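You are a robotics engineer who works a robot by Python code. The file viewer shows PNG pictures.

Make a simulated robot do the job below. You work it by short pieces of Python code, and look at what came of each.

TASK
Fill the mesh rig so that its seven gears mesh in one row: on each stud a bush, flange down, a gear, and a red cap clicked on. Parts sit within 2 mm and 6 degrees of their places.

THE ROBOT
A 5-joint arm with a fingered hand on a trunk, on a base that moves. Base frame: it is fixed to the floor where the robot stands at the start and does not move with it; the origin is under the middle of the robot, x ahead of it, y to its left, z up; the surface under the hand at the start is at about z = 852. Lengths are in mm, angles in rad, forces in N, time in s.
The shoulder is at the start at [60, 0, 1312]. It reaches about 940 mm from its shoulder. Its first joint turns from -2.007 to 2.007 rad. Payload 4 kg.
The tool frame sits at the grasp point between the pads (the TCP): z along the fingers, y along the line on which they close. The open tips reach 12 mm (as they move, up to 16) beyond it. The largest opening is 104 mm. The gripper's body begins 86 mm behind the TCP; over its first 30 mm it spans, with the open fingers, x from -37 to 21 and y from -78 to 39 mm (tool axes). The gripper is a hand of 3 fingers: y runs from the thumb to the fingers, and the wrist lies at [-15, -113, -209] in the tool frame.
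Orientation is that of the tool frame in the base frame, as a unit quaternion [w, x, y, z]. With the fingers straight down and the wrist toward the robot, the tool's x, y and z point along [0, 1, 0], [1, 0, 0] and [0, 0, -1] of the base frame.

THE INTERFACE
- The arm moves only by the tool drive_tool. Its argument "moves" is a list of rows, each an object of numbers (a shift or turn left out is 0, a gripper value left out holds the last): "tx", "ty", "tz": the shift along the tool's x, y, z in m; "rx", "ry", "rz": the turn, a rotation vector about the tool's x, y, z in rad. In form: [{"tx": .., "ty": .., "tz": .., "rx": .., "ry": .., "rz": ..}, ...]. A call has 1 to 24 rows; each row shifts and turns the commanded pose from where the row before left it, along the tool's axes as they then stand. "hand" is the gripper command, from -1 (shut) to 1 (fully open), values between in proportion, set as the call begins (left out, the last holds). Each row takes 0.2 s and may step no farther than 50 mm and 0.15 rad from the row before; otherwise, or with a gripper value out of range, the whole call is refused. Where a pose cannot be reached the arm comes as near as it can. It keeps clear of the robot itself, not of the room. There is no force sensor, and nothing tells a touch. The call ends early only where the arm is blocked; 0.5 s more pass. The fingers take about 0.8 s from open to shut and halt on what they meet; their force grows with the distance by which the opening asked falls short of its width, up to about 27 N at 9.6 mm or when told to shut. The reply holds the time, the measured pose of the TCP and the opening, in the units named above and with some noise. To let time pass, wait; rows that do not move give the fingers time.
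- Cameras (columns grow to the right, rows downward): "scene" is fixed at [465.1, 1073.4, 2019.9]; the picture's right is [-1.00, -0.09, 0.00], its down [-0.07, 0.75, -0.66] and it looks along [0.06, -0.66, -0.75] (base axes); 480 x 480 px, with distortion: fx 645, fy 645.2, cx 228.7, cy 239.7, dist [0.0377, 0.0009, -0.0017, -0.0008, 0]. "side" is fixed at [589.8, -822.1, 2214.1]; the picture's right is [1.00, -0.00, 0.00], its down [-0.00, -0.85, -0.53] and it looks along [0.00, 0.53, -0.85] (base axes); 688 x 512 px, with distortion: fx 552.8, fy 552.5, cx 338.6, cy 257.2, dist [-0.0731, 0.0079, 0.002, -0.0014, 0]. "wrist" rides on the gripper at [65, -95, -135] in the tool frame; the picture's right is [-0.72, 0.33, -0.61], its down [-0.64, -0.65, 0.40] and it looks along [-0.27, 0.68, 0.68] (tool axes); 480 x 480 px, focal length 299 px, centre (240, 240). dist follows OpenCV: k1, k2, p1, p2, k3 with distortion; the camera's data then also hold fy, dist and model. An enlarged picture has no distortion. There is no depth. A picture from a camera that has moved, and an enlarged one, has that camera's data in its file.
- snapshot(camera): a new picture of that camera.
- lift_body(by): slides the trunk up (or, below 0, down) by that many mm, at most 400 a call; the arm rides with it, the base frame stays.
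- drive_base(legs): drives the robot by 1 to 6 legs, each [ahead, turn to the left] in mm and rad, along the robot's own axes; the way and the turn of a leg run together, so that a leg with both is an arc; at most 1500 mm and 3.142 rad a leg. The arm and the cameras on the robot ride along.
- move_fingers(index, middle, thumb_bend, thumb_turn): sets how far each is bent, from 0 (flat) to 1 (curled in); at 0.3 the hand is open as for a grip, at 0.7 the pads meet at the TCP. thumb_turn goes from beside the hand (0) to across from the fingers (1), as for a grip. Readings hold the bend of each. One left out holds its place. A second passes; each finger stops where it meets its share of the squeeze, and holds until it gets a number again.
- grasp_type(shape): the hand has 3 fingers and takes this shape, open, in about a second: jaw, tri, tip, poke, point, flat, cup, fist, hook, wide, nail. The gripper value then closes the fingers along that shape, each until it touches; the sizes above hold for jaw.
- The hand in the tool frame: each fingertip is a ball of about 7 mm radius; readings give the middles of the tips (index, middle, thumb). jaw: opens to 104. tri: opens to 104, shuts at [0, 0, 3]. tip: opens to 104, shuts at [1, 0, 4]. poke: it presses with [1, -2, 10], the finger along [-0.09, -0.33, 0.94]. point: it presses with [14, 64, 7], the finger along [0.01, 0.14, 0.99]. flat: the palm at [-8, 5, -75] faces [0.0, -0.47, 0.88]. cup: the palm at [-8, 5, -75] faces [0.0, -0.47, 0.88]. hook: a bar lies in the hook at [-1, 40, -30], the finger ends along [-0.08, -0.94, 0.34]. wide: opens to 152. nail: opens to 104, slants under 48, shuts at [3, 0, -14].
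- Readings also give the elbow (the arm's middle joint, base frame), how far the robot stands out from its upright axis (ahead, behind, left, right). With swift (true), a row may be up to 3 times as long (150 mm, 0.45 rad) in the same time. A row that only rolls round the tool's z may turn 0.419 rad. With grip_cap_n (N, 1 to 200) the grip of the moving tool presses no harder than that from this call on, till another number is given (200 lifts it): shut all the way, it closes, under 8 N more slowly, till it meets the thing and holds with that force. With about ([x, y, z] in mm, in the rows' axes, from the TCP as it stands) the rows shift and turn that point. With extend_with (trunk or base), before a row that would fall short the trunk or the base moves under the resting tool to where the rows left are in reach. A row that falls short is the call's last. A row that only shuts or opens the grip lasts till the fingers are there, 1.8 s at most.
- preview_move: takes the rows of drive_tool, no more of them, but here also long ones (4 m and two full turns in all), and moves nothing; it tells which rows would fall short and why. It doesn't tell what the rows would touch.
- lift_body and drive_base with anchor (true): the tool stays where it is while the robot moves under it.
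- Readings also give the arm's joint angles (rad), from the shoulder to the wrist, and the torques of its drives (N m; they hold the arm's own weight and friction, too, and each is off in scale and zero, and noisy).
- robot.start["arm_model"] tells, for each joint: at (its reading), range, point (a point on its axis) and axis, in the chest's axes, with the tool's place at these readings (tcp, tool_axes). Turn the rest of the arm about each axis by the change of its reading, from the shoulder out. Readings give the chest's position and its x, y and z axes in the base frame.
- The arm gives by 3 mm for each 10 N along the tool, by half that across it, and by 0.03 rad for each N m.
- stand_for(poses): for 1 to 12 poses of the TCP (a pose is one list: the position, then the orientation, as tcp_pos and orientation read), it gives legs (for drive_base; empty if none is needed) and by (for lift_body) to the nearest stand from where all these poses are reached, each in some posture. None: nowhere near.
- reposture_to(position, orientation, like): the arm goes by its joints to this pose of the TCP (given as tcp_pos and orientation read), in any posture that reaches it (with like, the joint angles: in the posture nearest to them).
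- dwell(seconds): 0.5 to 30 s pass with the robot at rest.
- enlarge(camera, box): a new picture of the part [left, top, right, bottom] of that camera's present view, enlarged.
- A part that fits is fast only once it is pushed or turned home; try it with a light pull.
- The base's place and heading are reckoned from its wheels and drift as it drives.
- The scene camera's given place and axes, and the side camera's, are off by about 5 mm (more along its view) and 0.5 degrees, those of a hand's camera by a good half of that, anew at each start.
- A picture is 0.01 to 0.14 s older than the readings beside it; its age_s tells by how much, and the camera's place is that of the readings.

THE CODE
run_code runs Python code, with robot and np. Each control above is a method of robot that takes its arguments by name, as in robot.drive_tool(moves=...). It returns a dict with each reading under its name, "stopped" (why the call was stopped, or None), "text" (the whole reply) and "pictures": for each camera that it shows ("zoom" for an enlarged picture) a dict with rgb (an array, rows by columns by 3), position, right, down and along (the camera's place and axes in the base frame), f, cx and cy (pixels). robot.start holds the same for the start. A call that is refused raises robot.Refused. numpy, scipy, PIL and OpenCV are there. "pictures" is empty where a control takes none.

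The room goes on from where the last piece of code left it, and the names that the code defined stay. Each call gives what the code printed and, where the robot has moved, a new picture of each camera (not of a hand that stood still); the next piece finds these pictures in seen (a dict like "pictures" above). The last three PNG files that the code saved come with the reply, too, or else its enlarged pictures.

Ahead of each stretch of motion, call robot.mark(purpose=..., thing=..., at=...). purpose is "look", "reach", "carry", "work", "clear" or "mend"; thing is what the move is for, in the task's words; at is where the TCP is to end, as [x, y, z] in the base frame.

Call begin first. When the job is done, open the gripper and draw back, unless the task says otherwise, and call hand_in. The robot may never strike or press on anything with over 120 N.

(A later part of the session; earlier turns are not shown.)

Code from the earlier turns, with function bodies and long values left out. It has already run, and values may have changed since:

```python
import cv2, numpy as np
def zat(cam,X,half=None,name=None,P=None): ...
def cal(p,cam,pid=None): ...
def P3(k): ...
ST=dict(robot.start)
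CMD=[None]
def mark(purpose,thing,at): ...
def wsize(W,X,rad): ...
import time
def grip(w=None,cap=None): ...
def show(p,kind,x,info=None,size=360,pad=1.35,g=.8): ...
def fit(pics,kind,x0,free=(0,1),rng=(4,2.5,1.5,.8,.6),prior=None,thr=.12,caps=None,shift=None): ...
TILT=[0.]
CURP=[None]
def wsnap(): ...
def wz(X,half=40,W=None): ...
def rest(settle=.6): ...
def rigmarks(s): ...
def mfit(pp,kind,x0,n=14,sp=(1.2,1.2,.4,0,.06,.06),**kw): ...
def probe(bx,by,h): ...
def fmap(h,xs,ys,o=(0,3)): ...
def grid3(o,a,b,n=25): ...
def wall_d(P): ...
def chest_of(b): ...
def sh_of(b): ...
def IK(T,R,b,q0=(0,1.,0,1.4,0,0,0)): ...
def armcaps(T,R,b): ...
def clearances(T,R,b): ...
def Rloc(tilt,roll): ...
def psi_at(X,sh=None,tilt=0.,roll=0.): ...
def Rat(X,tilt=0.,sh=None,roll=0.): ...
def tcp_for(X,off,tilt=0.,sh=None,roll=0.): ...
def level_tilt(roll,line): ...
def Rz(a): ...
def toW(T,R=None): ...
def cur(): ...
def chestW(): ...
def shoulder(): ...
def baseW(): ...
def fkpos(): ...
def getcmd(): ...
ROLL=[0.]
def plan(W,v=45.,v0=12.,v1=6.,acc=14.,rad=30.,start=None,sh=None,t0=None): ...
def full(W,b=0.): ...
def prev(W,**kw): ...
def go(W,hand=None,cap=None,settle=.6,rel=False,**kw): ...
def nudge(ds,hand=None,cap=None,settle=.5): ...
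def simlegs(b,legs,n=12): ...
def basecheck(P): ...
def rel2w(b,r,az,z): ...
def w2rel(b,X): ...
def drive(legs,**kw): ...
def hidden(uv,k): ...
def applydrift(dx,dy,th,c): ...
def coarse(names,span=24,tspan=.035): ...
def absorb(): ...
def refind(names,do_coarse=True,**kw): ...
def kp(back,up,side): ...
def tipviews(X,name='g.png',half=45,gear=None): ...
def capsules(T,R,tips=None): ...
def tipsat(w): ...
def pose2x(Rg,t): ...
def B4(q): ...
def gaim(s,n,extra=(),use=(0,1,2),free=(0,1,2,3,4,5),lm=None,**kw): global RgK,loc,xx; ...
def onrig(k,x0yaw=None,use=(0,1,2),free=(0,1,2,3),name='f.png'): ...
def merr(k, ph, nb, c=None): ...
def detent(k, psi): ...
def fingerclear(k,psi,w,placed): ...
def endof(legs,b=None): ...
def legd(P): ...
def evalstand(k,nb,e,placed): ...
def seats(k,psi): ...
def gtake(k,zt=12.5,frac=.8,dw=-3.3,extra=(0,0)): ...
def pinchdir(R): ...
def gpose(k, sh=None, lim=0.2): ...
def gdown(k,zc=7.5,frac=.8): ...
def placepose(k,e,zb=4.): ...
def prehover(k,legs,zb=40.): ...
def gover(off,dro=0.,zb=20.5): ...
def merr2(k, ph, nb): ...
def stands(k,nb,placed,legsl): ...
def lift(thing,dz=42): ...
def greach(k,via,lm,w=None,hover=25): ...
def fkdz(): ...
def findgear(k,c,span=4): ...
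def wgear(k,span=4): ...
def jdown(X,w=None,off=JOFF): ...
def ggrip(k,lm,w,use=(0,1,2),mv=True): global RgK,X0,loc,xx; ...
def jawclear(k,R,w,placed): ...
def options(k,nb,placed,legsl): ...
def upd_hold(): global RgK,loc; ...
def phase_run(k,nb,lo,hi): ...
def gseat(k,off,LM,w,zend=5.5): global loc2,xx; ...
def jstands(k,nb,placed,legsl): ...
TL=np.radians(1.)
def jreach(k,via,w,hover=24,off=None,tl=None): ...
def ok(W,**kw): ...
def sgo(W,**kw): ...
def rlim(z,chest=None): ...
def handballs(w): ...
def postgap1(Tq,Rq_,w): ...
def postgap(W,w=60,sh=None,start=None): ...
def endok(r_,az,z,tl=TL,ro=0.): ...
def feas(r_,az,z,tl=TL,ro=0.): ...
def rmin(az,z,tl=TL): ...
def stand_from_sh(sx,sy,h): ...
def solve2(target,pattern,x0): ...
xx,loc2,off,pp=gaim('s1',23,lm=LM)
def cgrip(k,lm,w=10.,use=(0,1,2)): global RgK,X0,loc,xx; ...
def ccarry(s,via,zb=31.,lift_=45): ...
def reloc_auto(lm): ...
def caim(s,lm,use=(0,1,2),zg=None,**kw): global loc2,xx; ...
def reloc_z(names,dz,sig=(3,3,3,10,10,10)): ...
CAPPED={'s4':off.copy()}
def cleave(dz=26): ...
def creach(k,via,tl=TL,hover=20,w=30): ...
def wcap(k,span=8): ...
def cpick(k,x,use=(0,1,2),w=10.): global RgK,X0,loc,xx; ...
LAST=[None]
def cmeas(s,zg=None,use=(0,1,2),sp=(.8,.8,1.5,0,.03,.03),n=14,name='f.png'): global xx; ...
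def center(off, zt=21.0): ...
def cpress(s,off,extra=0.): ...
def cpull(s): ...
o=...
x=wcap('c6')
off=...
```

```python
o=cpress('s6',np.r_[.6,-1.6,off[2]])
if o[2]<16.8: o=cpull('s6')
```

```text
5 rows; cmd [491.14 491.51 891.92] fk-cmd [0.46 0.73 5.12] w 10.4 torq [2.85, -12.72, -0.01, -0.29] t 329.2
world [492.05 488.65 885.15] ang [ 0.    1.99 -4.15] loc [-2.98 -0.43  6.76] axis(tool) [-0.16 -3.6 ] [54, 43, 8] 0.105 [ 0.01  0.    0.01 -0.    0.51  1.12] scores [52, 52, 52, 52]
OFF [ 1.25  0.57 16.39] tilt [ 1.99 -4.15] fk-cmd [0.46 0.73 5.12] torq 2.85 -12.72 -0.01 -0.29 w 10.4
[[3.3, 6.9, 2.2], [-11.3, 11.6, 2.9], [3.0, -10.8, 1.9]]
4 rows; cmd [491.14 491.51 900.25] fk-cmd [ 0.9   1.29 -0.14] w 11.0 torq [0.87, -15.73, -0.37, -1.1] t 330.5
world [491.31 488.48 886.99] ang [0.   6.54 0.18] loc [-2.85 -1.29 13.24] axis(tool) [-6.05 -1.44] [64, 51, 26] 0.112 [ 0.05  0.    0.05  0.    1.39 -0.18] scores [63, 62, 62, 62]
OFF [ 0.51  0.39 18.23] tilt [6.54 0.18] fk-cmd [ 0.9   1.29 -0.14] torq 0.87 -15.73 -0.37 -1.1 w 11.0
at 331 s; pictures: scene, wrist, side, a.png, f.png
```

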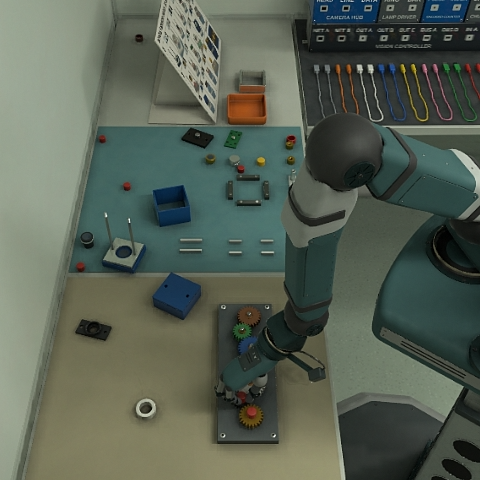

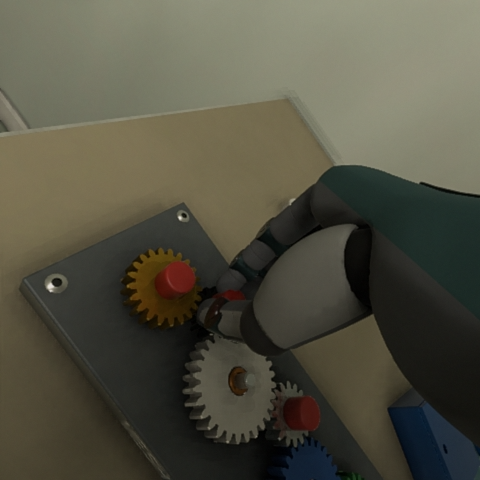

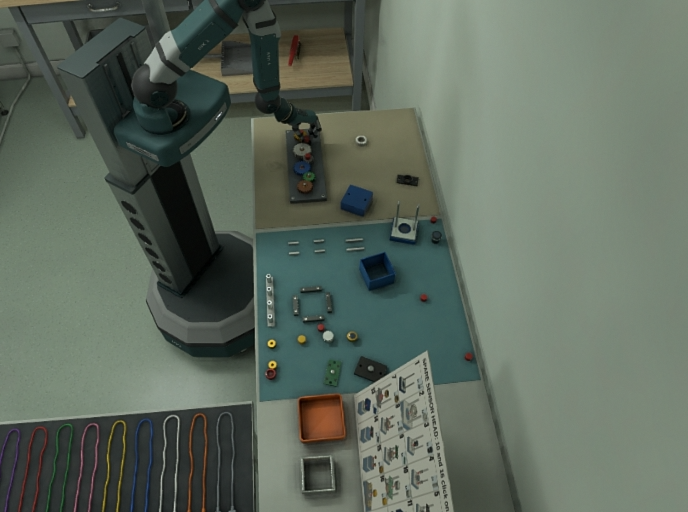

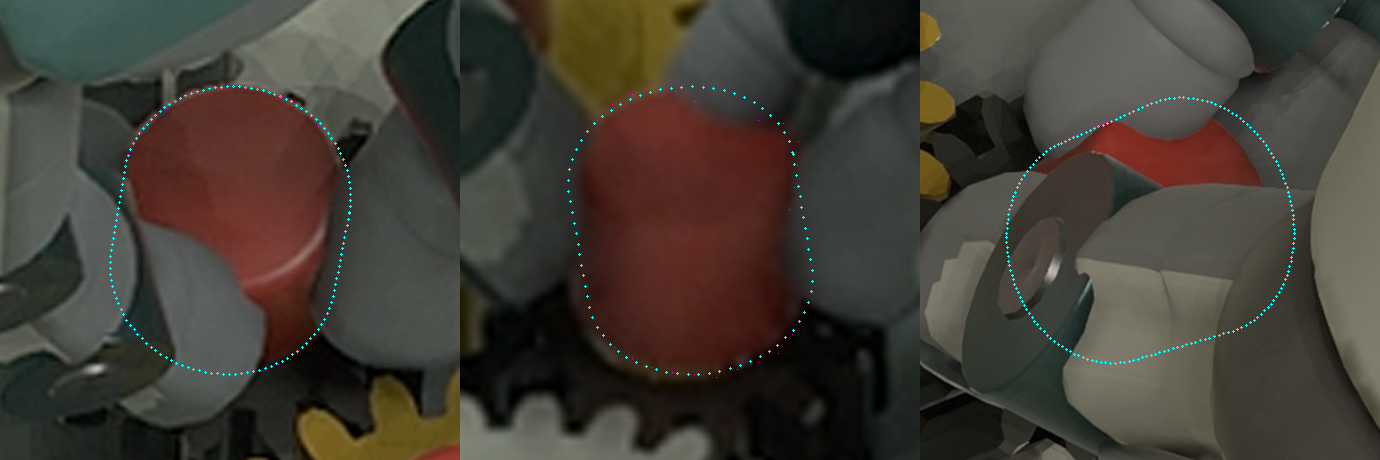

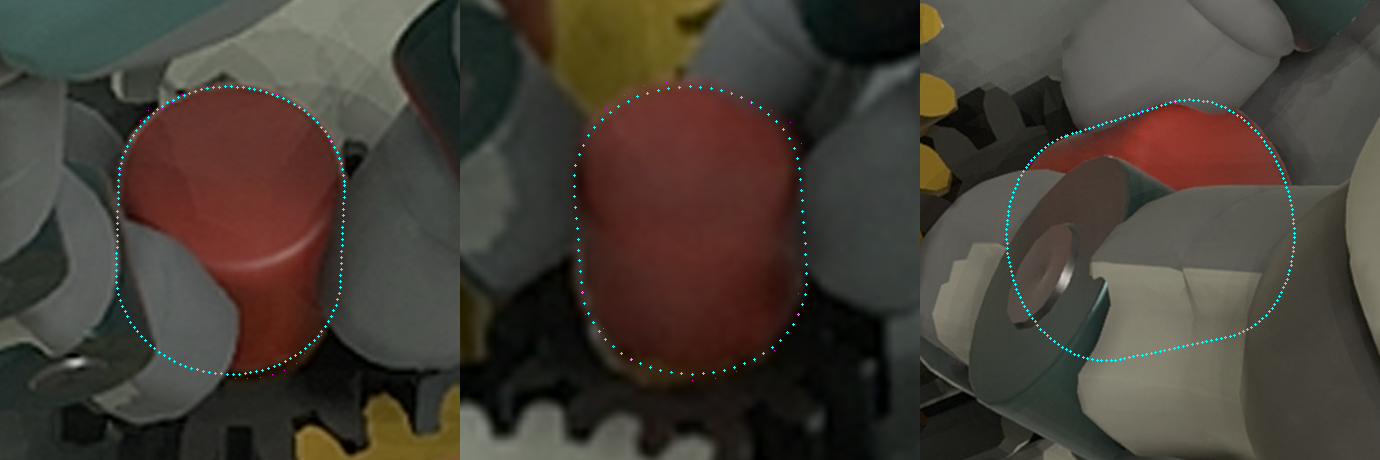

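```python
mark('mend','red cap',CMD[0][0])
grip(24);time.sleep(.2)
def capintool(s,zg=17.3):
    # where the cap on stud s lies in the tool frame, by the hand camera's bearing and the known heights
    CURP[0]=None;T,R=rest(0);X=P3(s)+[0,0,zg];W_=wsnap();Xc=X+[0,0,7]
    p=cal(wz(Xc,wsize(cal(W_,'wrist',None),Xc,24),W_),'wrist',None)
    x,info=mfit([p],'cap',np.r_[X,0,0,0],free=(0,1),caps=capsules(T,R),sp=(1.5,1.5,0,0,0,0))[:2] if False else fit(p,'cap',X,caps=capsules(T,R))[:2]
    show(p,'cap',x,info).save('b.png');return R.T@(x[:3]-T)
o=cmeas('s6',zg=17.3,sp=(.5,.5,1.,0,.03,.03))
print('in tool',capintool('s6'),ST['fingertips'])
```

```text
grip w 24.6 [0.6, 0.61, 0.61, 1.0] [[6.4, 18.5, 4.7], [-10.9, 19.3, 3.9], [-0.8, -20.2, 2.6]] t 331.6 None
world [490.59 488.59 886.23] ang [0.   1.98 1.76] loc [-2.46 -1.92 13.99] axis(tool) [-2.51  1.82] [140, 81, 101] 0.099 [ 0.05  0.    0.06  0.01  1.26 -0.45] scores [157, 157, 157, 157]
OFF [-0.21  0.5  17.47] tilt [1.98 1.76] fk-cmd [ 1.21  0.75 -0.16] torq -0.55 -14.96 0.16 -0.74 w 24.6
in tool [-3.71 -0.34 14.18] [[6.4, 18.5, 4.7], [-10.9, 19.3, 3.9], [-0.8, -20.2, 2.6]]
at 332 s; pictures: scene, wrist, side, f.png, b.png
```

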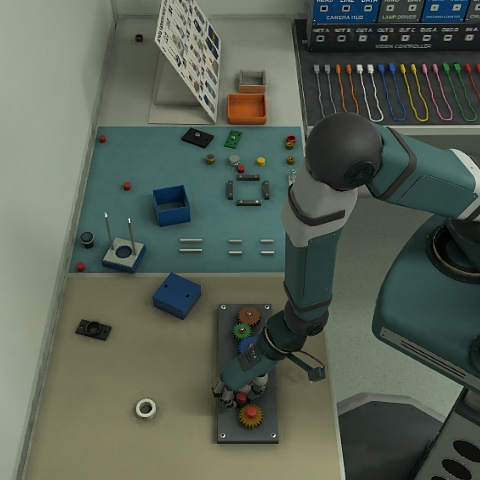

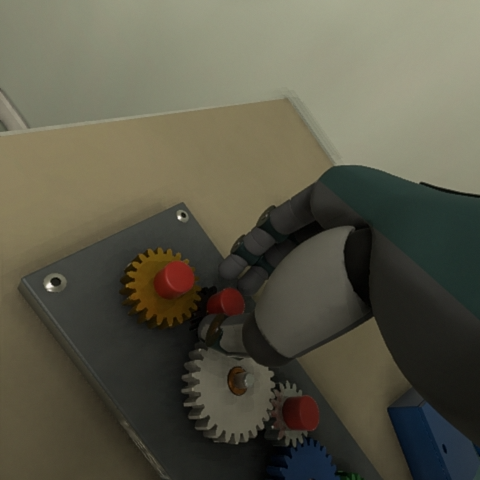

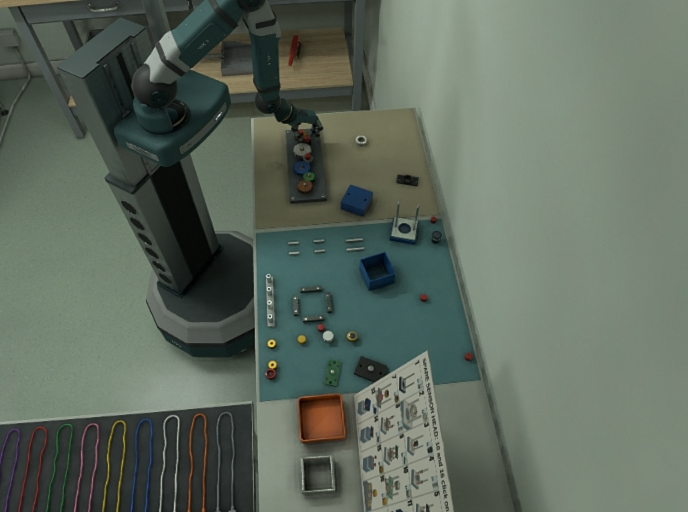

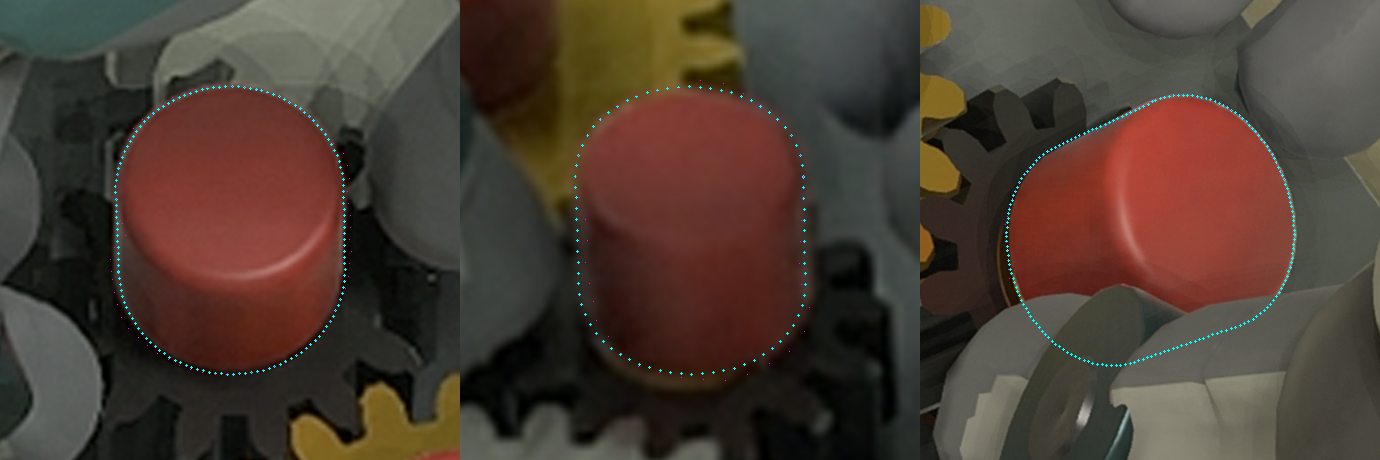

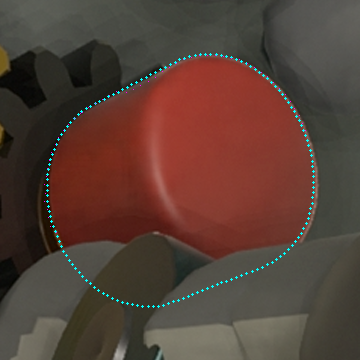

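```python
T,R=rest(0);d=R@np.array([-2.0,-1.5,0]);d[2]=0
nudge([.6*d,.4*d])
e=capintool('s6');print('in tool',e)
grip(10);time.sleep(.2)
LAST[0]=None;loc=e.copy()
o=cmeas('s6',zg=17.5,sp=(.5,.5,1.,0,.03,.03),name='a.png');print(ST['fingertips'])
```

```text
2 rows; cmd [490.57 489.08 900.25] fk-cmd [0.82 0.65 0.45] w 24.6 torq [-0.38, -14.27, 0.52, -0.86] t 332.3
in tool [-1.57  1.96 14.22]
grip w 14.2 [0.66, 0.66, 0.64, 1.0] [[5.8, 12.1, 4.3], [-11.5, 14.5, 3.1], [-0.1, -13.7, 2.3]] t 333.4 None
world [490.21 488.46 886.87] ang [0.   2.71 4.71] loc [-0.43 -0.8  13.37] axis(tool) [-4.34  4.25] [79, 62, 97] 0.081 [ 0.03  0.    0.03  0.01  1.55 -1.05] scores [128, 128, 128, 128]
OFF [-0.59  0.38 18.1 ] tilt [2.71 4.71] fk-cmd [0.72 0.75 0.45] torq -0.51 -15.24 0.45 -0.88 w 14.2
[[5.8, 12.1, 4.3], [-11.5, 14.5, 3.1], [-0.1, -13.7, 2.3]]
at 333 s; pictures: scene, wrist, side, b.png, a.png
```

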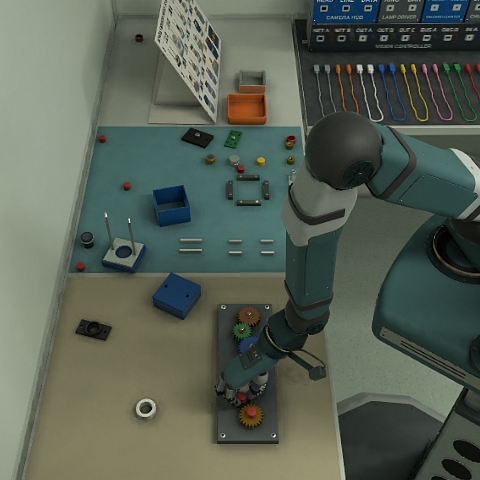

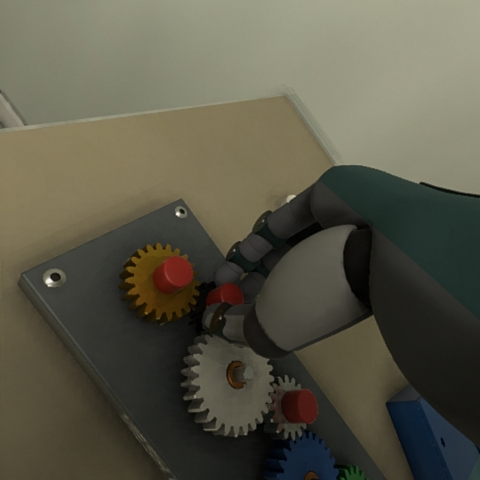

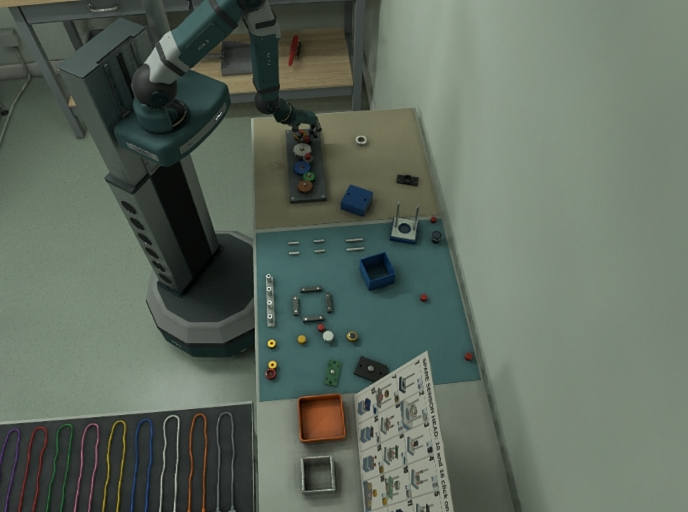

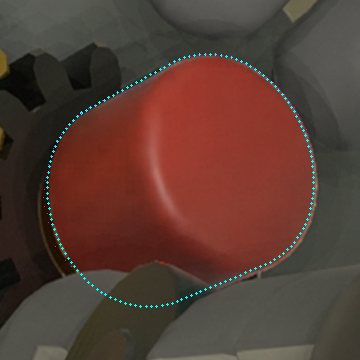

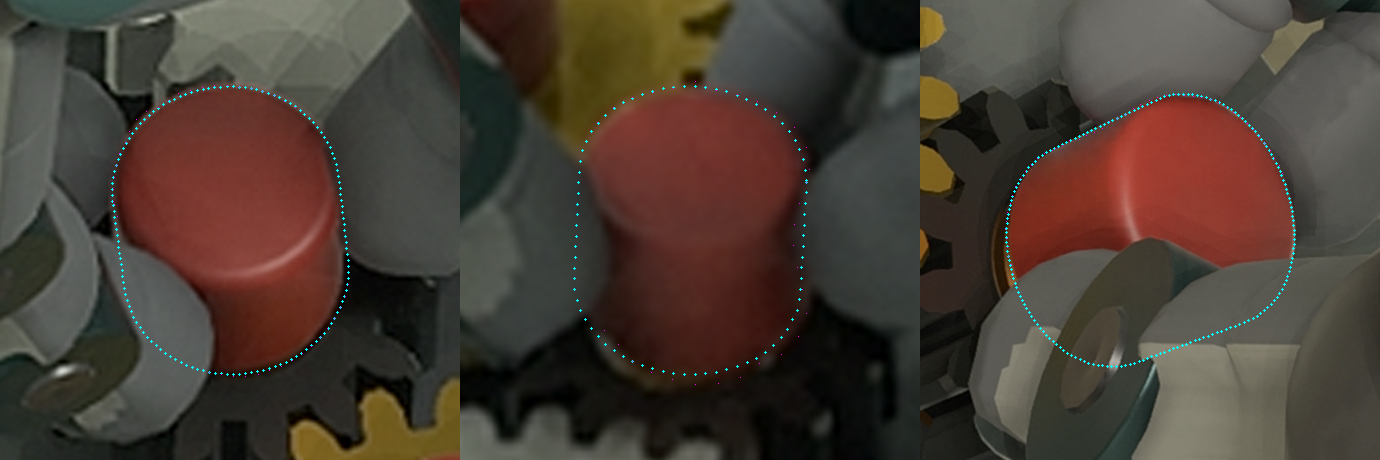

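```python
def levelfix(x):
    psi=psi_at(CMD[0][0]);tx,ty=x[4],x[5]
    out=ty*np.cos(psi)-tx*np.sin(psi);left=-tx*np.cos(psi)-ty*np.sin(psi)
    return out,left/.6
dt,dr=levelfix(xx);print(np.degrees([dt,dr]))
nudge([[0,0,3,.1*dt,.1*dr],[0,0,4.5,.3*dt,.3*dr],[0,0,3.,.3*dt,.3*dr],[0,0,1.,.1*dt,.1*dr]])
off=cmeas('s6')
```

```text
[ 3.26 -7.24]
4 rows; cmd [490.57 489.08 911.75] fk-cmd [ 1.56 -0.8   0.85] w 13.2 torq [-0.9, -14.47, 0.67, -0.74] t 334.7
world [492.24 487.   899.46] ang [0.   0.54 1.83] loc [-1.81 -0.26 12.44] axis(tool) [-5.1  4.8] [64, 50, 86] 0.071 [ 0.12  0.    0.12 -0.   -0.45 -1.05] scores [126, 126, 126, 126]
OFF [ 1.44 -1.09 30.7 ] tilt [0.54 1.83] fk-cmd [ 1.56 -0.8   0.85] torq -0.9 -14.47 0.67 -0.74 w 13.2
at 335 s; pictures: scene, wrist, side, f.png
```

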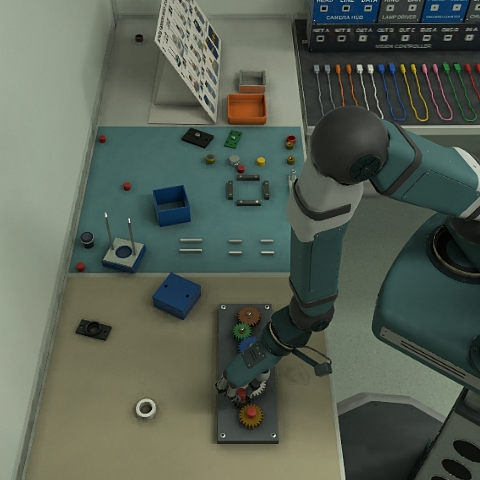

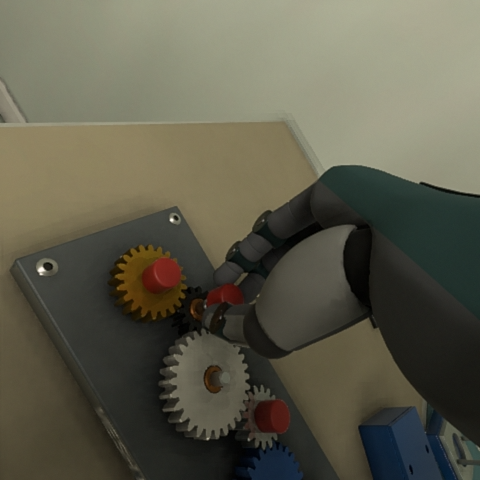

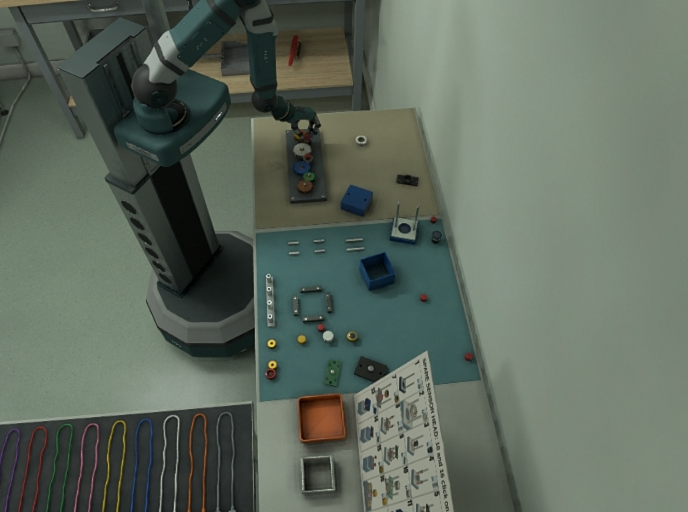

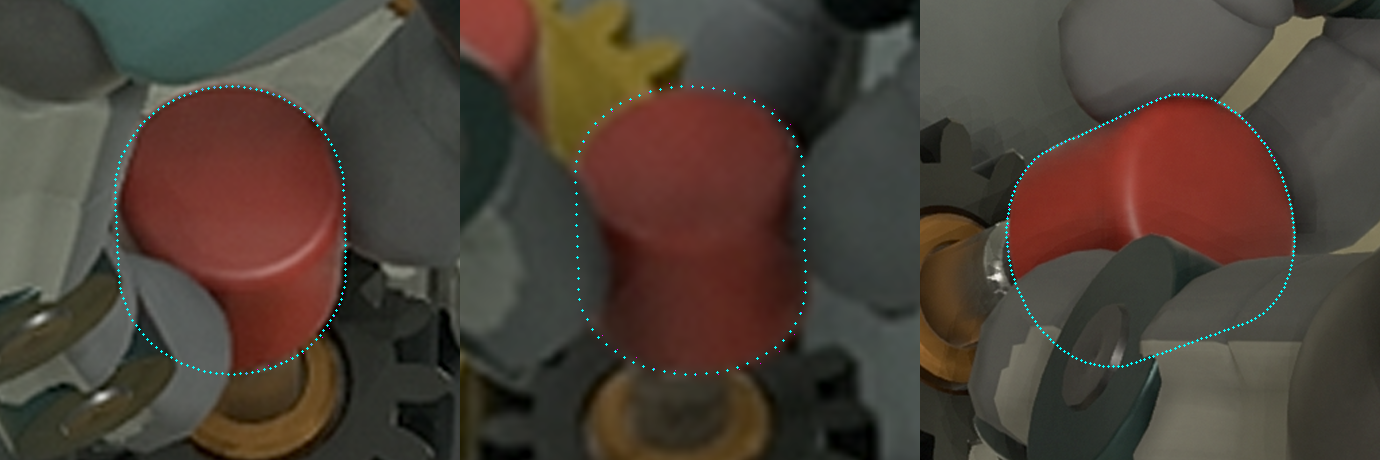

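```python
center(off)
off=cmeas('s6',name='b.png')
if off[2]<23 and np.hypot(*off[:2])<1.2 and np.hypot(*xx[4:])<np.radians(4):
    o=cpress('s6',off)
    if o[2]<16.9: o=cpull('s6')
```

```text
6 rows; cmd [490.   490.09 902.2 ] fk-cmd [1.46 0.41 1.93] w 12.6 torq [-0.62, -15.29, -0.48, -1.05] t 336.4
world [490.87 488.31 889.98] ang [0.   0.24 0.41] loc [-1.17 -0.82 12.29] axis(tool) [-4.17  3.7 ] [76, 50, 93] 0.067 [ 0.06  0.    0.06 -0.   -0.12 -0.58] scores [126, 126, 125, 125]
OFF [ 0.07  0.22 21.22] tilt [0.24 0.41] fk-cmd [1.46 0.41 1.93] torq -0.62 -15.29 -0.48 -1.05 w 12.6
5 rows; cmd [490.11 489.95 891.94] fk-cmd [-4.05 -0.08  5.71] w 8.2 torq [8.63, -14.28, -4.12, -1.15] t 337.9
world [494.26 439.18 933.23] ang [ 0.   -9.54  1.23] loc [-49.3  -18.04 -39.3 ] axis(tool) [4.06 9.  ] [7, 72, 0] 0.169 [-0.02 -0.   -0.02  0.    0.    0.  ] scores [30, 29, 26, 20]
OFF [  3.46 -48.9   64.47] tilt [-9.54  1.23] fk-cmd [-4.05 -0.08  5.71] torq 8.63 -14.28 -4.12 -1.15 w 8.2
[[5.2, -5.4, -1.6], [-12.1, 16.0, 4.7], [0.1, -8.2, 0.9]]
at 338 s; pictures: scene, wrist, side, b.png, a.png
```

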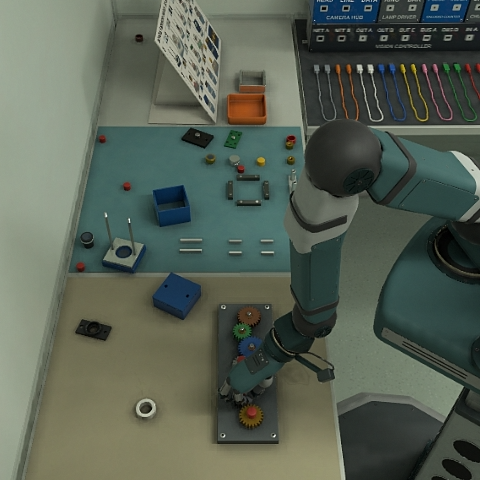

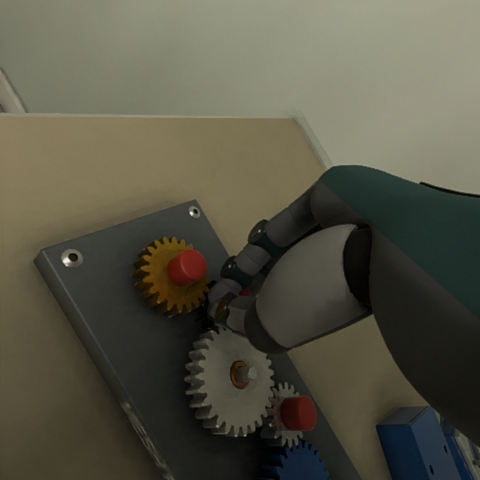

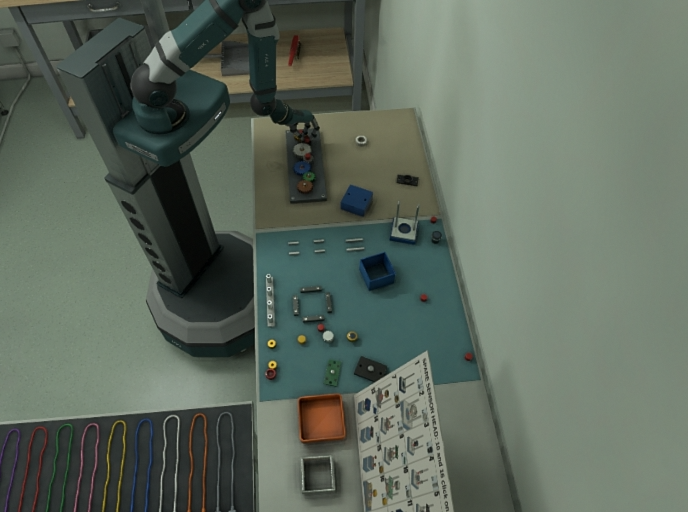

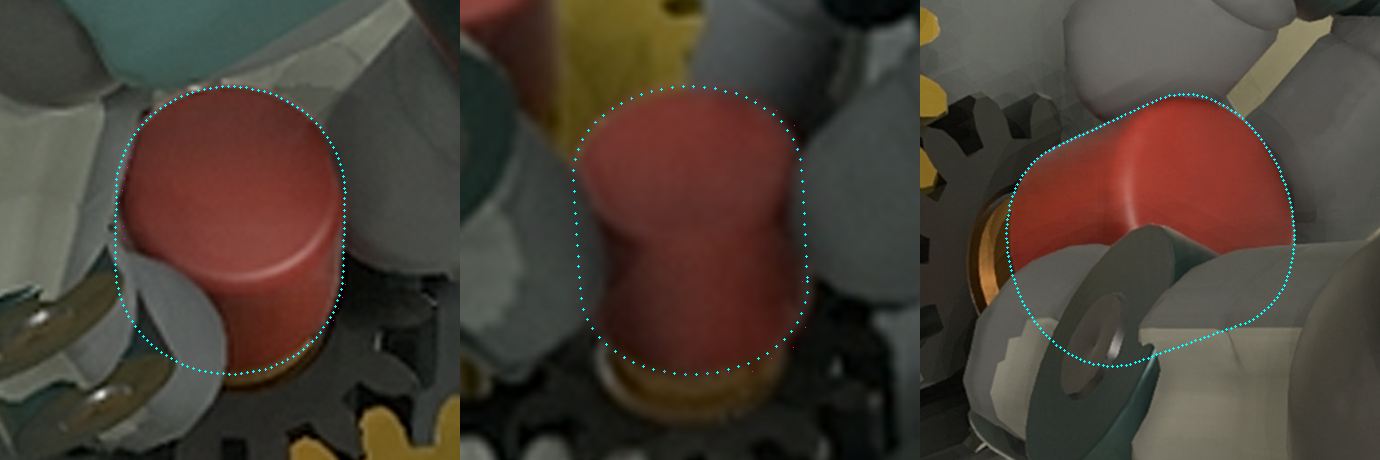

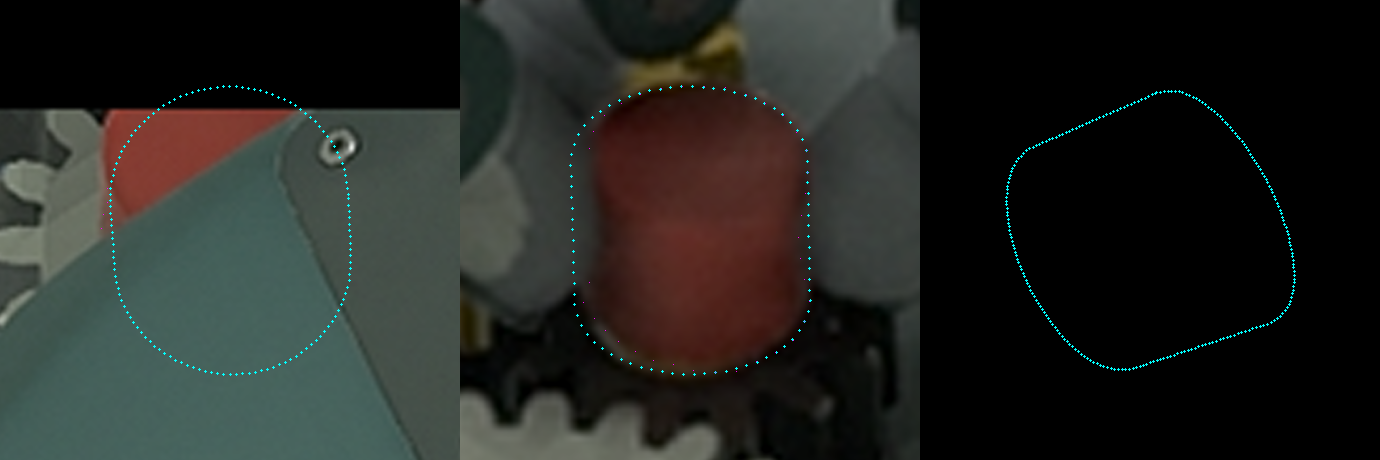

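```python
mark('mend','red cap',CMD[0][0]+[0,0,8])
nudge([[0,0,2.5],[0,0,3.],[0,0,2.],[0,0,.5]],hand=26.)
time.sleep(.3);LAST[0]=None
o=cmeas('s6',zg=16.8,sp=(.5,.5,1.,0,.03,.03));print(ST['fingertips'])
print('in tool',capintool('s6',o[2]))
```

```text
4 rows; cmd [490.11 489.95 899.94] fk-cmd [ 1.15 -0.59  1.89] w 26.8 torq [-1.14, -14.39, 0.35, -0.88] t 339.2
world [490.77 488.97 886.25] ang [0.   2.69 0.3 ] loc [-0.28 -0.71 13.73] axis(tool) [-6.26  2.44] [140, 81, 110] 0.071 [ 0.08 -0.    0.07  0.    0.94  0.25] scores [179, 179, 179, 179]
OFF [-0.03  0.88 17.49] tilt [2.69 0.3 ] fk-cmd [ 1.15 -0.59  1.89] torq -1.14 -14.39 0.35 -0.88 w 26.8
[[5.8, 23.8, 3.8], [-11.5, 19.9, 4.1], [0.3, -21.2, 2.4]]
in tool [-1.56 -0.3  13.84]
at 339 s; pictures: scene, wrist, side, f.png, b.png
```

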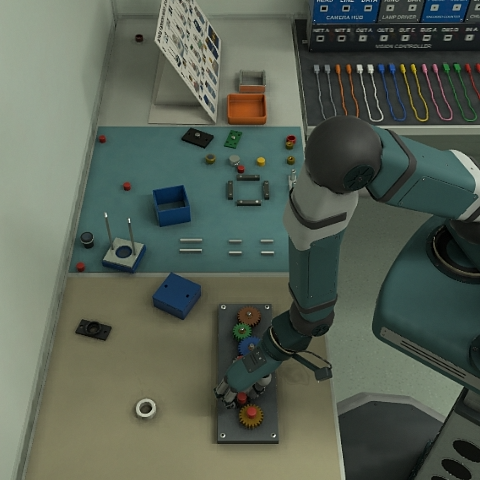

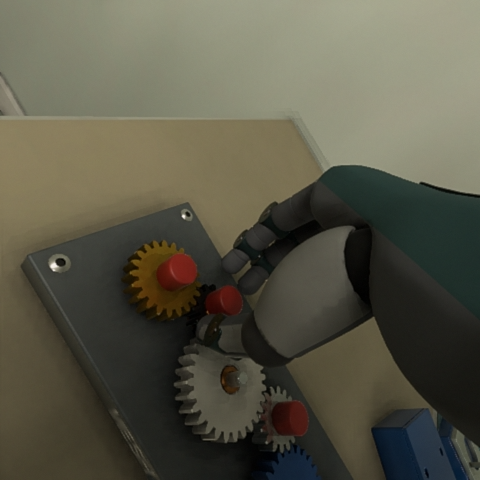

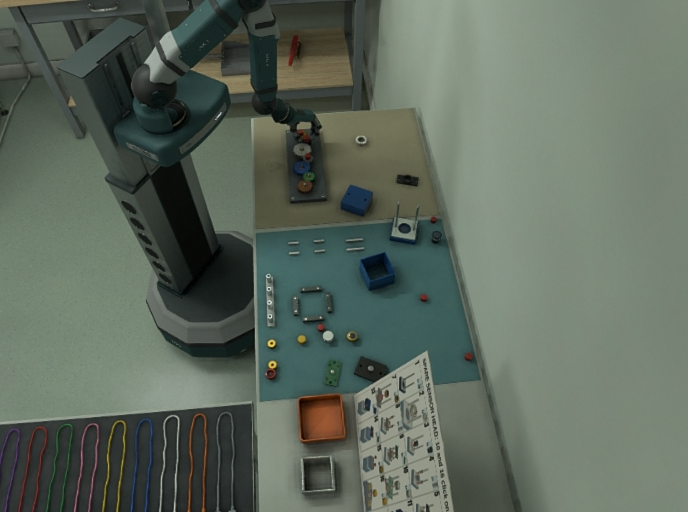

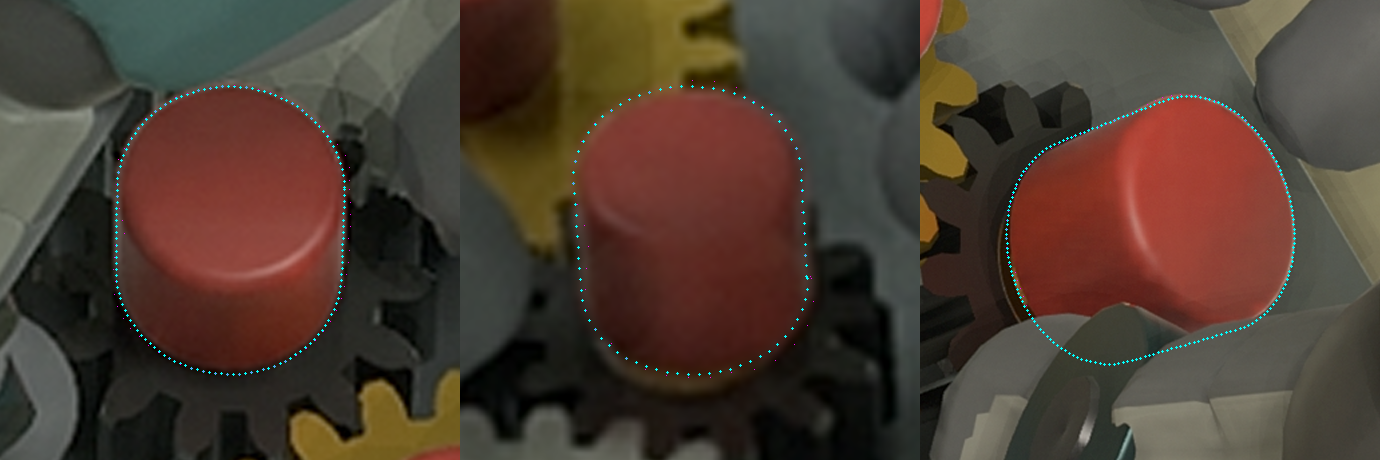

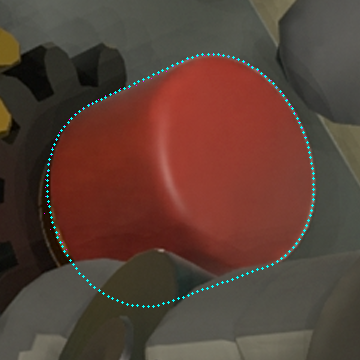

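```python
import inspect
print(CMD[0][0],TILT,ROLL,fkpos(),ST['width'],ST['fingertips'],ST['bend'])
print(capintool('s6',17.4))
from PIL import Image
X=P3('s6')+[0,0,20]
ims=[]
for cam in ['scene','side']:
    p=zat(cam,X,45)
    ims.append(Image.fromarray(p['rgb']).resize((600,600)))
w=wsnap()
ims.append(Image.fromarray(w['rgb']).resize((600,600)))
o=Image.new('RGB',(1800,600))
for i,m in enumerate(ims):o.paste(m,(600*i,0))
o.save('a.png')
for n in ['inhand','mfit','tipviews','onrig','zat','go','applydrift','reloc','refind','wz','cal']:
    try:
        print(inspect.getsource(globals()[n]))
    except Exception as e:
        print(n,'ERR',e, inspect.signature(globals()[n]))
```

```text
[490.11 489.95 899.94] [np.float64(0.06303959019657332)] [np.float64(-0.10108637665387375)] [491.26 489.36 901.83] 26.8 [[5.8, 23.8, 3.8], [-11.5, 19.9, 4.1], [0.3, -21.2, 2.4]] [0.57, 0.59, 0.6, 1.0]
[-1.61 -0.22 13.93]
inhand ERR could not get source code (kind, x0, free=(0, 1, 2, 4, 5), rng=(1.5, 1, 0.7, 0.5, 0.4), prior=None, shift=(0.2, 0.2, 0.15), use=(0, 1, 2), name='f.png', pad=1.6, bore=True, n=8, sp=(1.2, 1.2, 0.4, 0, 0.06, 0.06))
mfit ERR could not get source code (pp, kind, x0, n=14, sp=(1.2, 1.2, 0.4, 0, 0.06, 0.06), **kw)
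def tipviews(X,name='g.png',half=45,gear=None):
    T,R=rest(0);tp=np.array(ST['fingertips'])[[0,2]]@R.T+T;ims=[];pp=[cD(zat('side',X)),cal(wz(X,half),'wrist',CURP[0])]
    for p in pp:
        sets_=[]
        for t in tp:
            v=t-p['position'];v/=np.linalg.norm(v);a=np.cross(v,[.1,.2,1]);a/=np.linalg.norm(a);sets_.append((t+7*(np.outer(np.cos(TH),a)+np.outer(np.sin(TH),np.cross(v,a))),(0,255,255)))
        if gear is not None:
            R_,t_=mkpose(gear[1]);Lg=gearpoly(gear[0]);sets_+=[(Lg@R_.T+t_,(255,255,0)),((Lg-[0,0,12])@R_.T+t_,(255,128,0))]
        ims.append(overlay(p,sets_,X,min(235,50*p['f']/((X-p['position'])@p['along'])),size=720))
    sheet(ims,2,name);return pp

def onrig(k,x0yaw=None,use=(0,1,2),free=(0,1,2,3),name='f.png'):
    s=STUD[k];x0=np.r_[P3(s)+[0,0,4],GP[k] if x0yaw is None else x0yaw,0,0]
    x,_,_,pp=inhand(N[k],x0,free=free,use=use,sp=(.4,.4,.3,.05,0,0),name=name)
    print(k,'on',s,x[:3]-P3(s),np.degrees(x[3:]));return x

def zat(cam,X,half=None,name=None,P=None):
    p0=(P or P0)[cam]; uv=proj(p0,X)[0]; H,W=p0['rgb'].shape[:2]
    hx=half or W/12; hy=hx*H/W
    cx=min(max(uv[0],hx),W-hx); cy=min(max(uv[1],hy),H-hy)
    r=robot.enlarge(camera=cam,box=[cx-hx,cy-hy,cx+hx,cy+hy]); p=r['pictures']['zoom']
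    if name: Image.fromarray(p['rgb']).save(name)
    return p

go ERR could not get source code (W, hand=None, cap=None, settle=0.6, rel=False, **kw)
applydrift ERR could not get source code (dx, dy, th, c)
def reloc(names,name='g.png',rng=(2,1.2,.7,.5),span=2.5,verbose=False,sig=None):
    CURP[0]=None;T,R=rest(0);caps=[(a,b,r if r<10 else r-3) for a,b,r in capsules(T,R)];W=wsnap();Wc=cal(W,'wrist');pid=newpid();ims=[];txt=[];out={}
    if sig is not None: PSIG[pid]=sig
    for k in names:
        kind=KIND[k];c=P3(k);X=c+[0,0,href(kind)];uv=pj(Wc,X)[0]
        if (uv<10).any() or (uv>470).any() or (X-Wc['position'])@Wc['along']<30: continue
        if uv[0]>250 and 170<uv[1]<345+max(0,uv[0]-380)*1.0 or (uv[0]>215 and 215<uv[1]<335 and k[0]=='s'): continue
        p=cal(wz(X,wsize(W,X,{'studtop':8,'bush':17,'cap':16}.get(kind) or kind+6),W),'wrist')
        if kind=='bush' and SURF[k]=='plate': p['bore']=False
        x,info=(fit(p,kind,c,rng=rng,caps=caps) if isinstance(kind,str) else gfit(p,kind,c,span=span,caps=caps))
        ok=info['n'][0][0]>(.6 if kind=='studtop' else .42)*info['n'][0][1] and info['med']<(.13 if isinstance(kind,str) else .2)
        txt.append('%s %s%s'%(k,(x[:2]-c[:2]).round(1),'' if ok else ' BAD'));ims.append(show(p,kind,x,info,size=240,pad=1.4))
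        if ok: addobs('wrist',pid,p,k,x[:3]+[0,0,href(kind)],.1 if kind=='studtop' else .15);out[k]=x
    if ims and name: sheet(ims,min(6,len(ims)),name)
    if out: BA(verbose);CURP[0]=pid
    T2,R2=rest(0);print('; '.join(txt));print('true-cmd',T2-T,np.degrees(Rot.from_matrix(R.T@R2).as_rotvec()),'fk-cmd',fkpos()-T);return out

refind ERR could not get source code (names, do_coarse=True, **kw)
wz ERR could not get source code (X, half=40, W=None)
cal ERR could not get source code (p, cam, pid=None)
at 339 s; pictures: b.png, a.png
```

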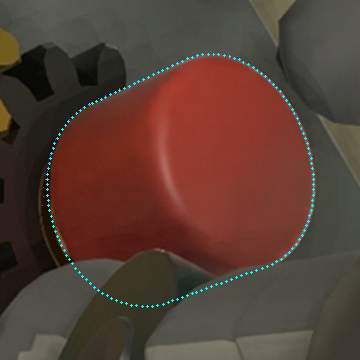

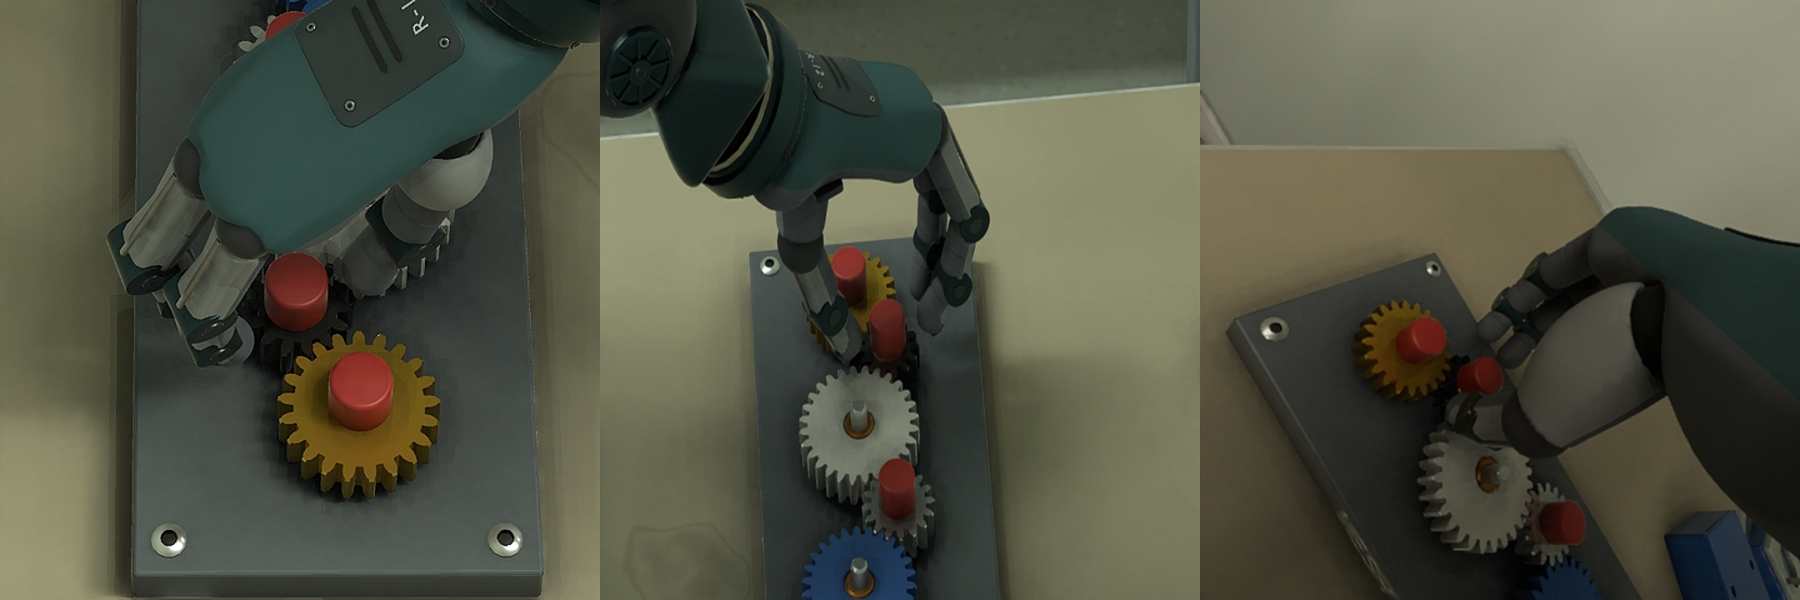

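```python
CURP[0]=None;T,R=rest(0)
e=np.array([-1.61,-.22,13.9]);Xc=T+R@e;print(Xc-P3('s6'))
G=tcp_for(Xc,np.array([-.9,1.6,13.4]),TL,None,0.);d=G-T;print(d)
dt=TL-TILT[0];dr=-ROLL[0]
mark('mend','red cap',G)
nudge([np.r_[f*d,f*dt,f*dr] for f in (.3,.4,.3)])
print(capintool('s6',17.4),fkpos()-CMD[0][0],TILT,ROLL,ST['fingertips'])
```

```text
[ 1.04 -0.06 17.43]
[-0.3  -1.83 -0.38]
3 rows; cmd [489.8  488.13 899.56] fk-cmd [0.94 0.14 1.98] w 25.7 torq [-0.11, -15.6, -0.38, -0.78] t 340.1
[-1.03  1.53 13.43] [0.94 0.14 1.98] [np.float64(0.017453292519943292)] [np.float64(-3.469446951953614e-18)] [[6.3, 19.7, 3.7], [-11.5, 19.9, 4.1], [0.3, -21.2, 2.4]]
at 340 s; pictures: scene, wrist, side, b.png
```

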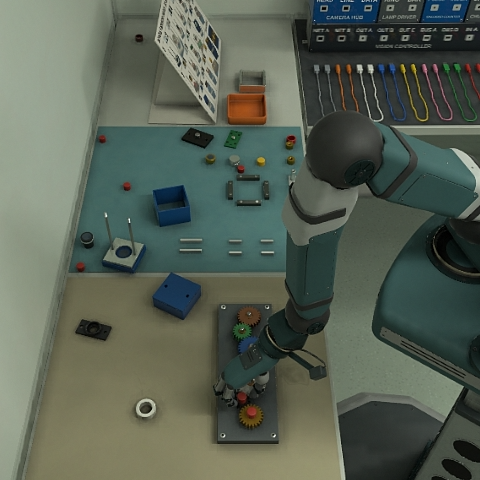

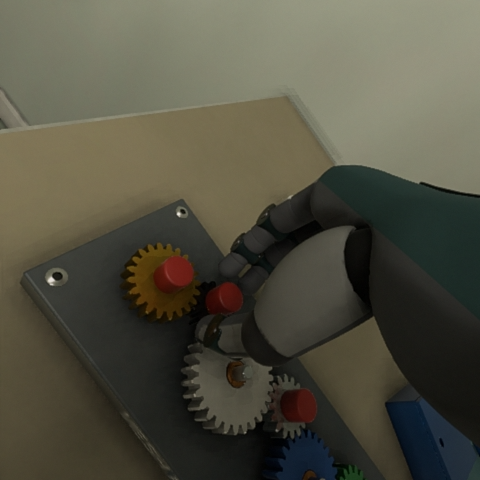

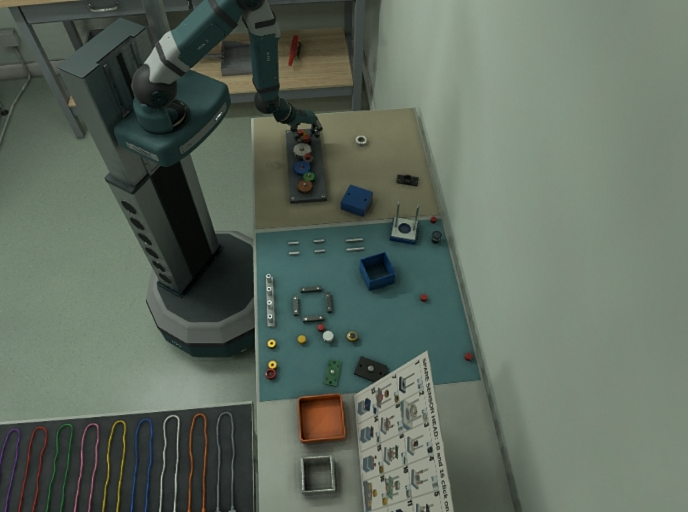

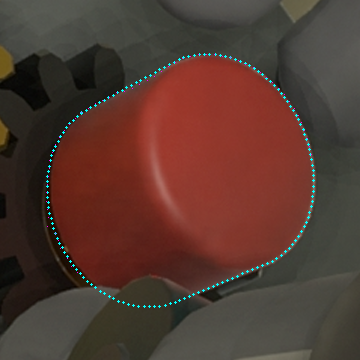

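```python
mark('mend','red cap',CMD[0][0]+[0,0,11])
grip(10.);time.sleep(.2)
nudge([[0,0,2.5],[0,0,3.5],[0,0,3.5],[0,0,1.8]])
LAST[0]=None;loc=np.array([-1.2,1.6,13.4])
off=cmeas('s6',sp=(1.5,1.5,1.5,0,.03,.03),n=20);print(ST['fingertips'])
T,R=rest(0);loc=R.T@(xx[:3]-T);print(loc)
```

```text
grip w 12.3 [0.66, 0.66, 0.65, 1.0] [[6.4, 13.2, 4.1], [-10.9, 12.2, 4.0], [-0.4, -13.4, 2.3]] t 341.2 None
4 rows; cmd [489.8  488.13 910.86] fk-cmd [ 0.35 -0.65  0.32] w 12.2 torq [-0.59, -15.13, -0.08, -0.77] t 342.4
world [490.3  487.66 897.12] ang [0.   3.13 0.94] loc [-0.62  0.03 13.74] axis(tool) [-3.25  0.62] [78, 48, 93] 0.057 [ 0.09  0.    0.08 -0.    0.94 -0.66] scores [138, 138, 137, 137]
OFF [-0.5  -0.42 28.36] tilt [3.13 0.94] fk-cmd [ 0.35 -0.65  0.32] torq -0.59 -15.13 -0.08 -0.77 w 12.2
[[5.9, 11.9, 3.2], [-10.9, 12.2, 4.0], [-0.1, -13.7, 3.4]]
[-0.62  0.03 13.74]
at 342 s; pictures: scene, wrist, side, f.png
```

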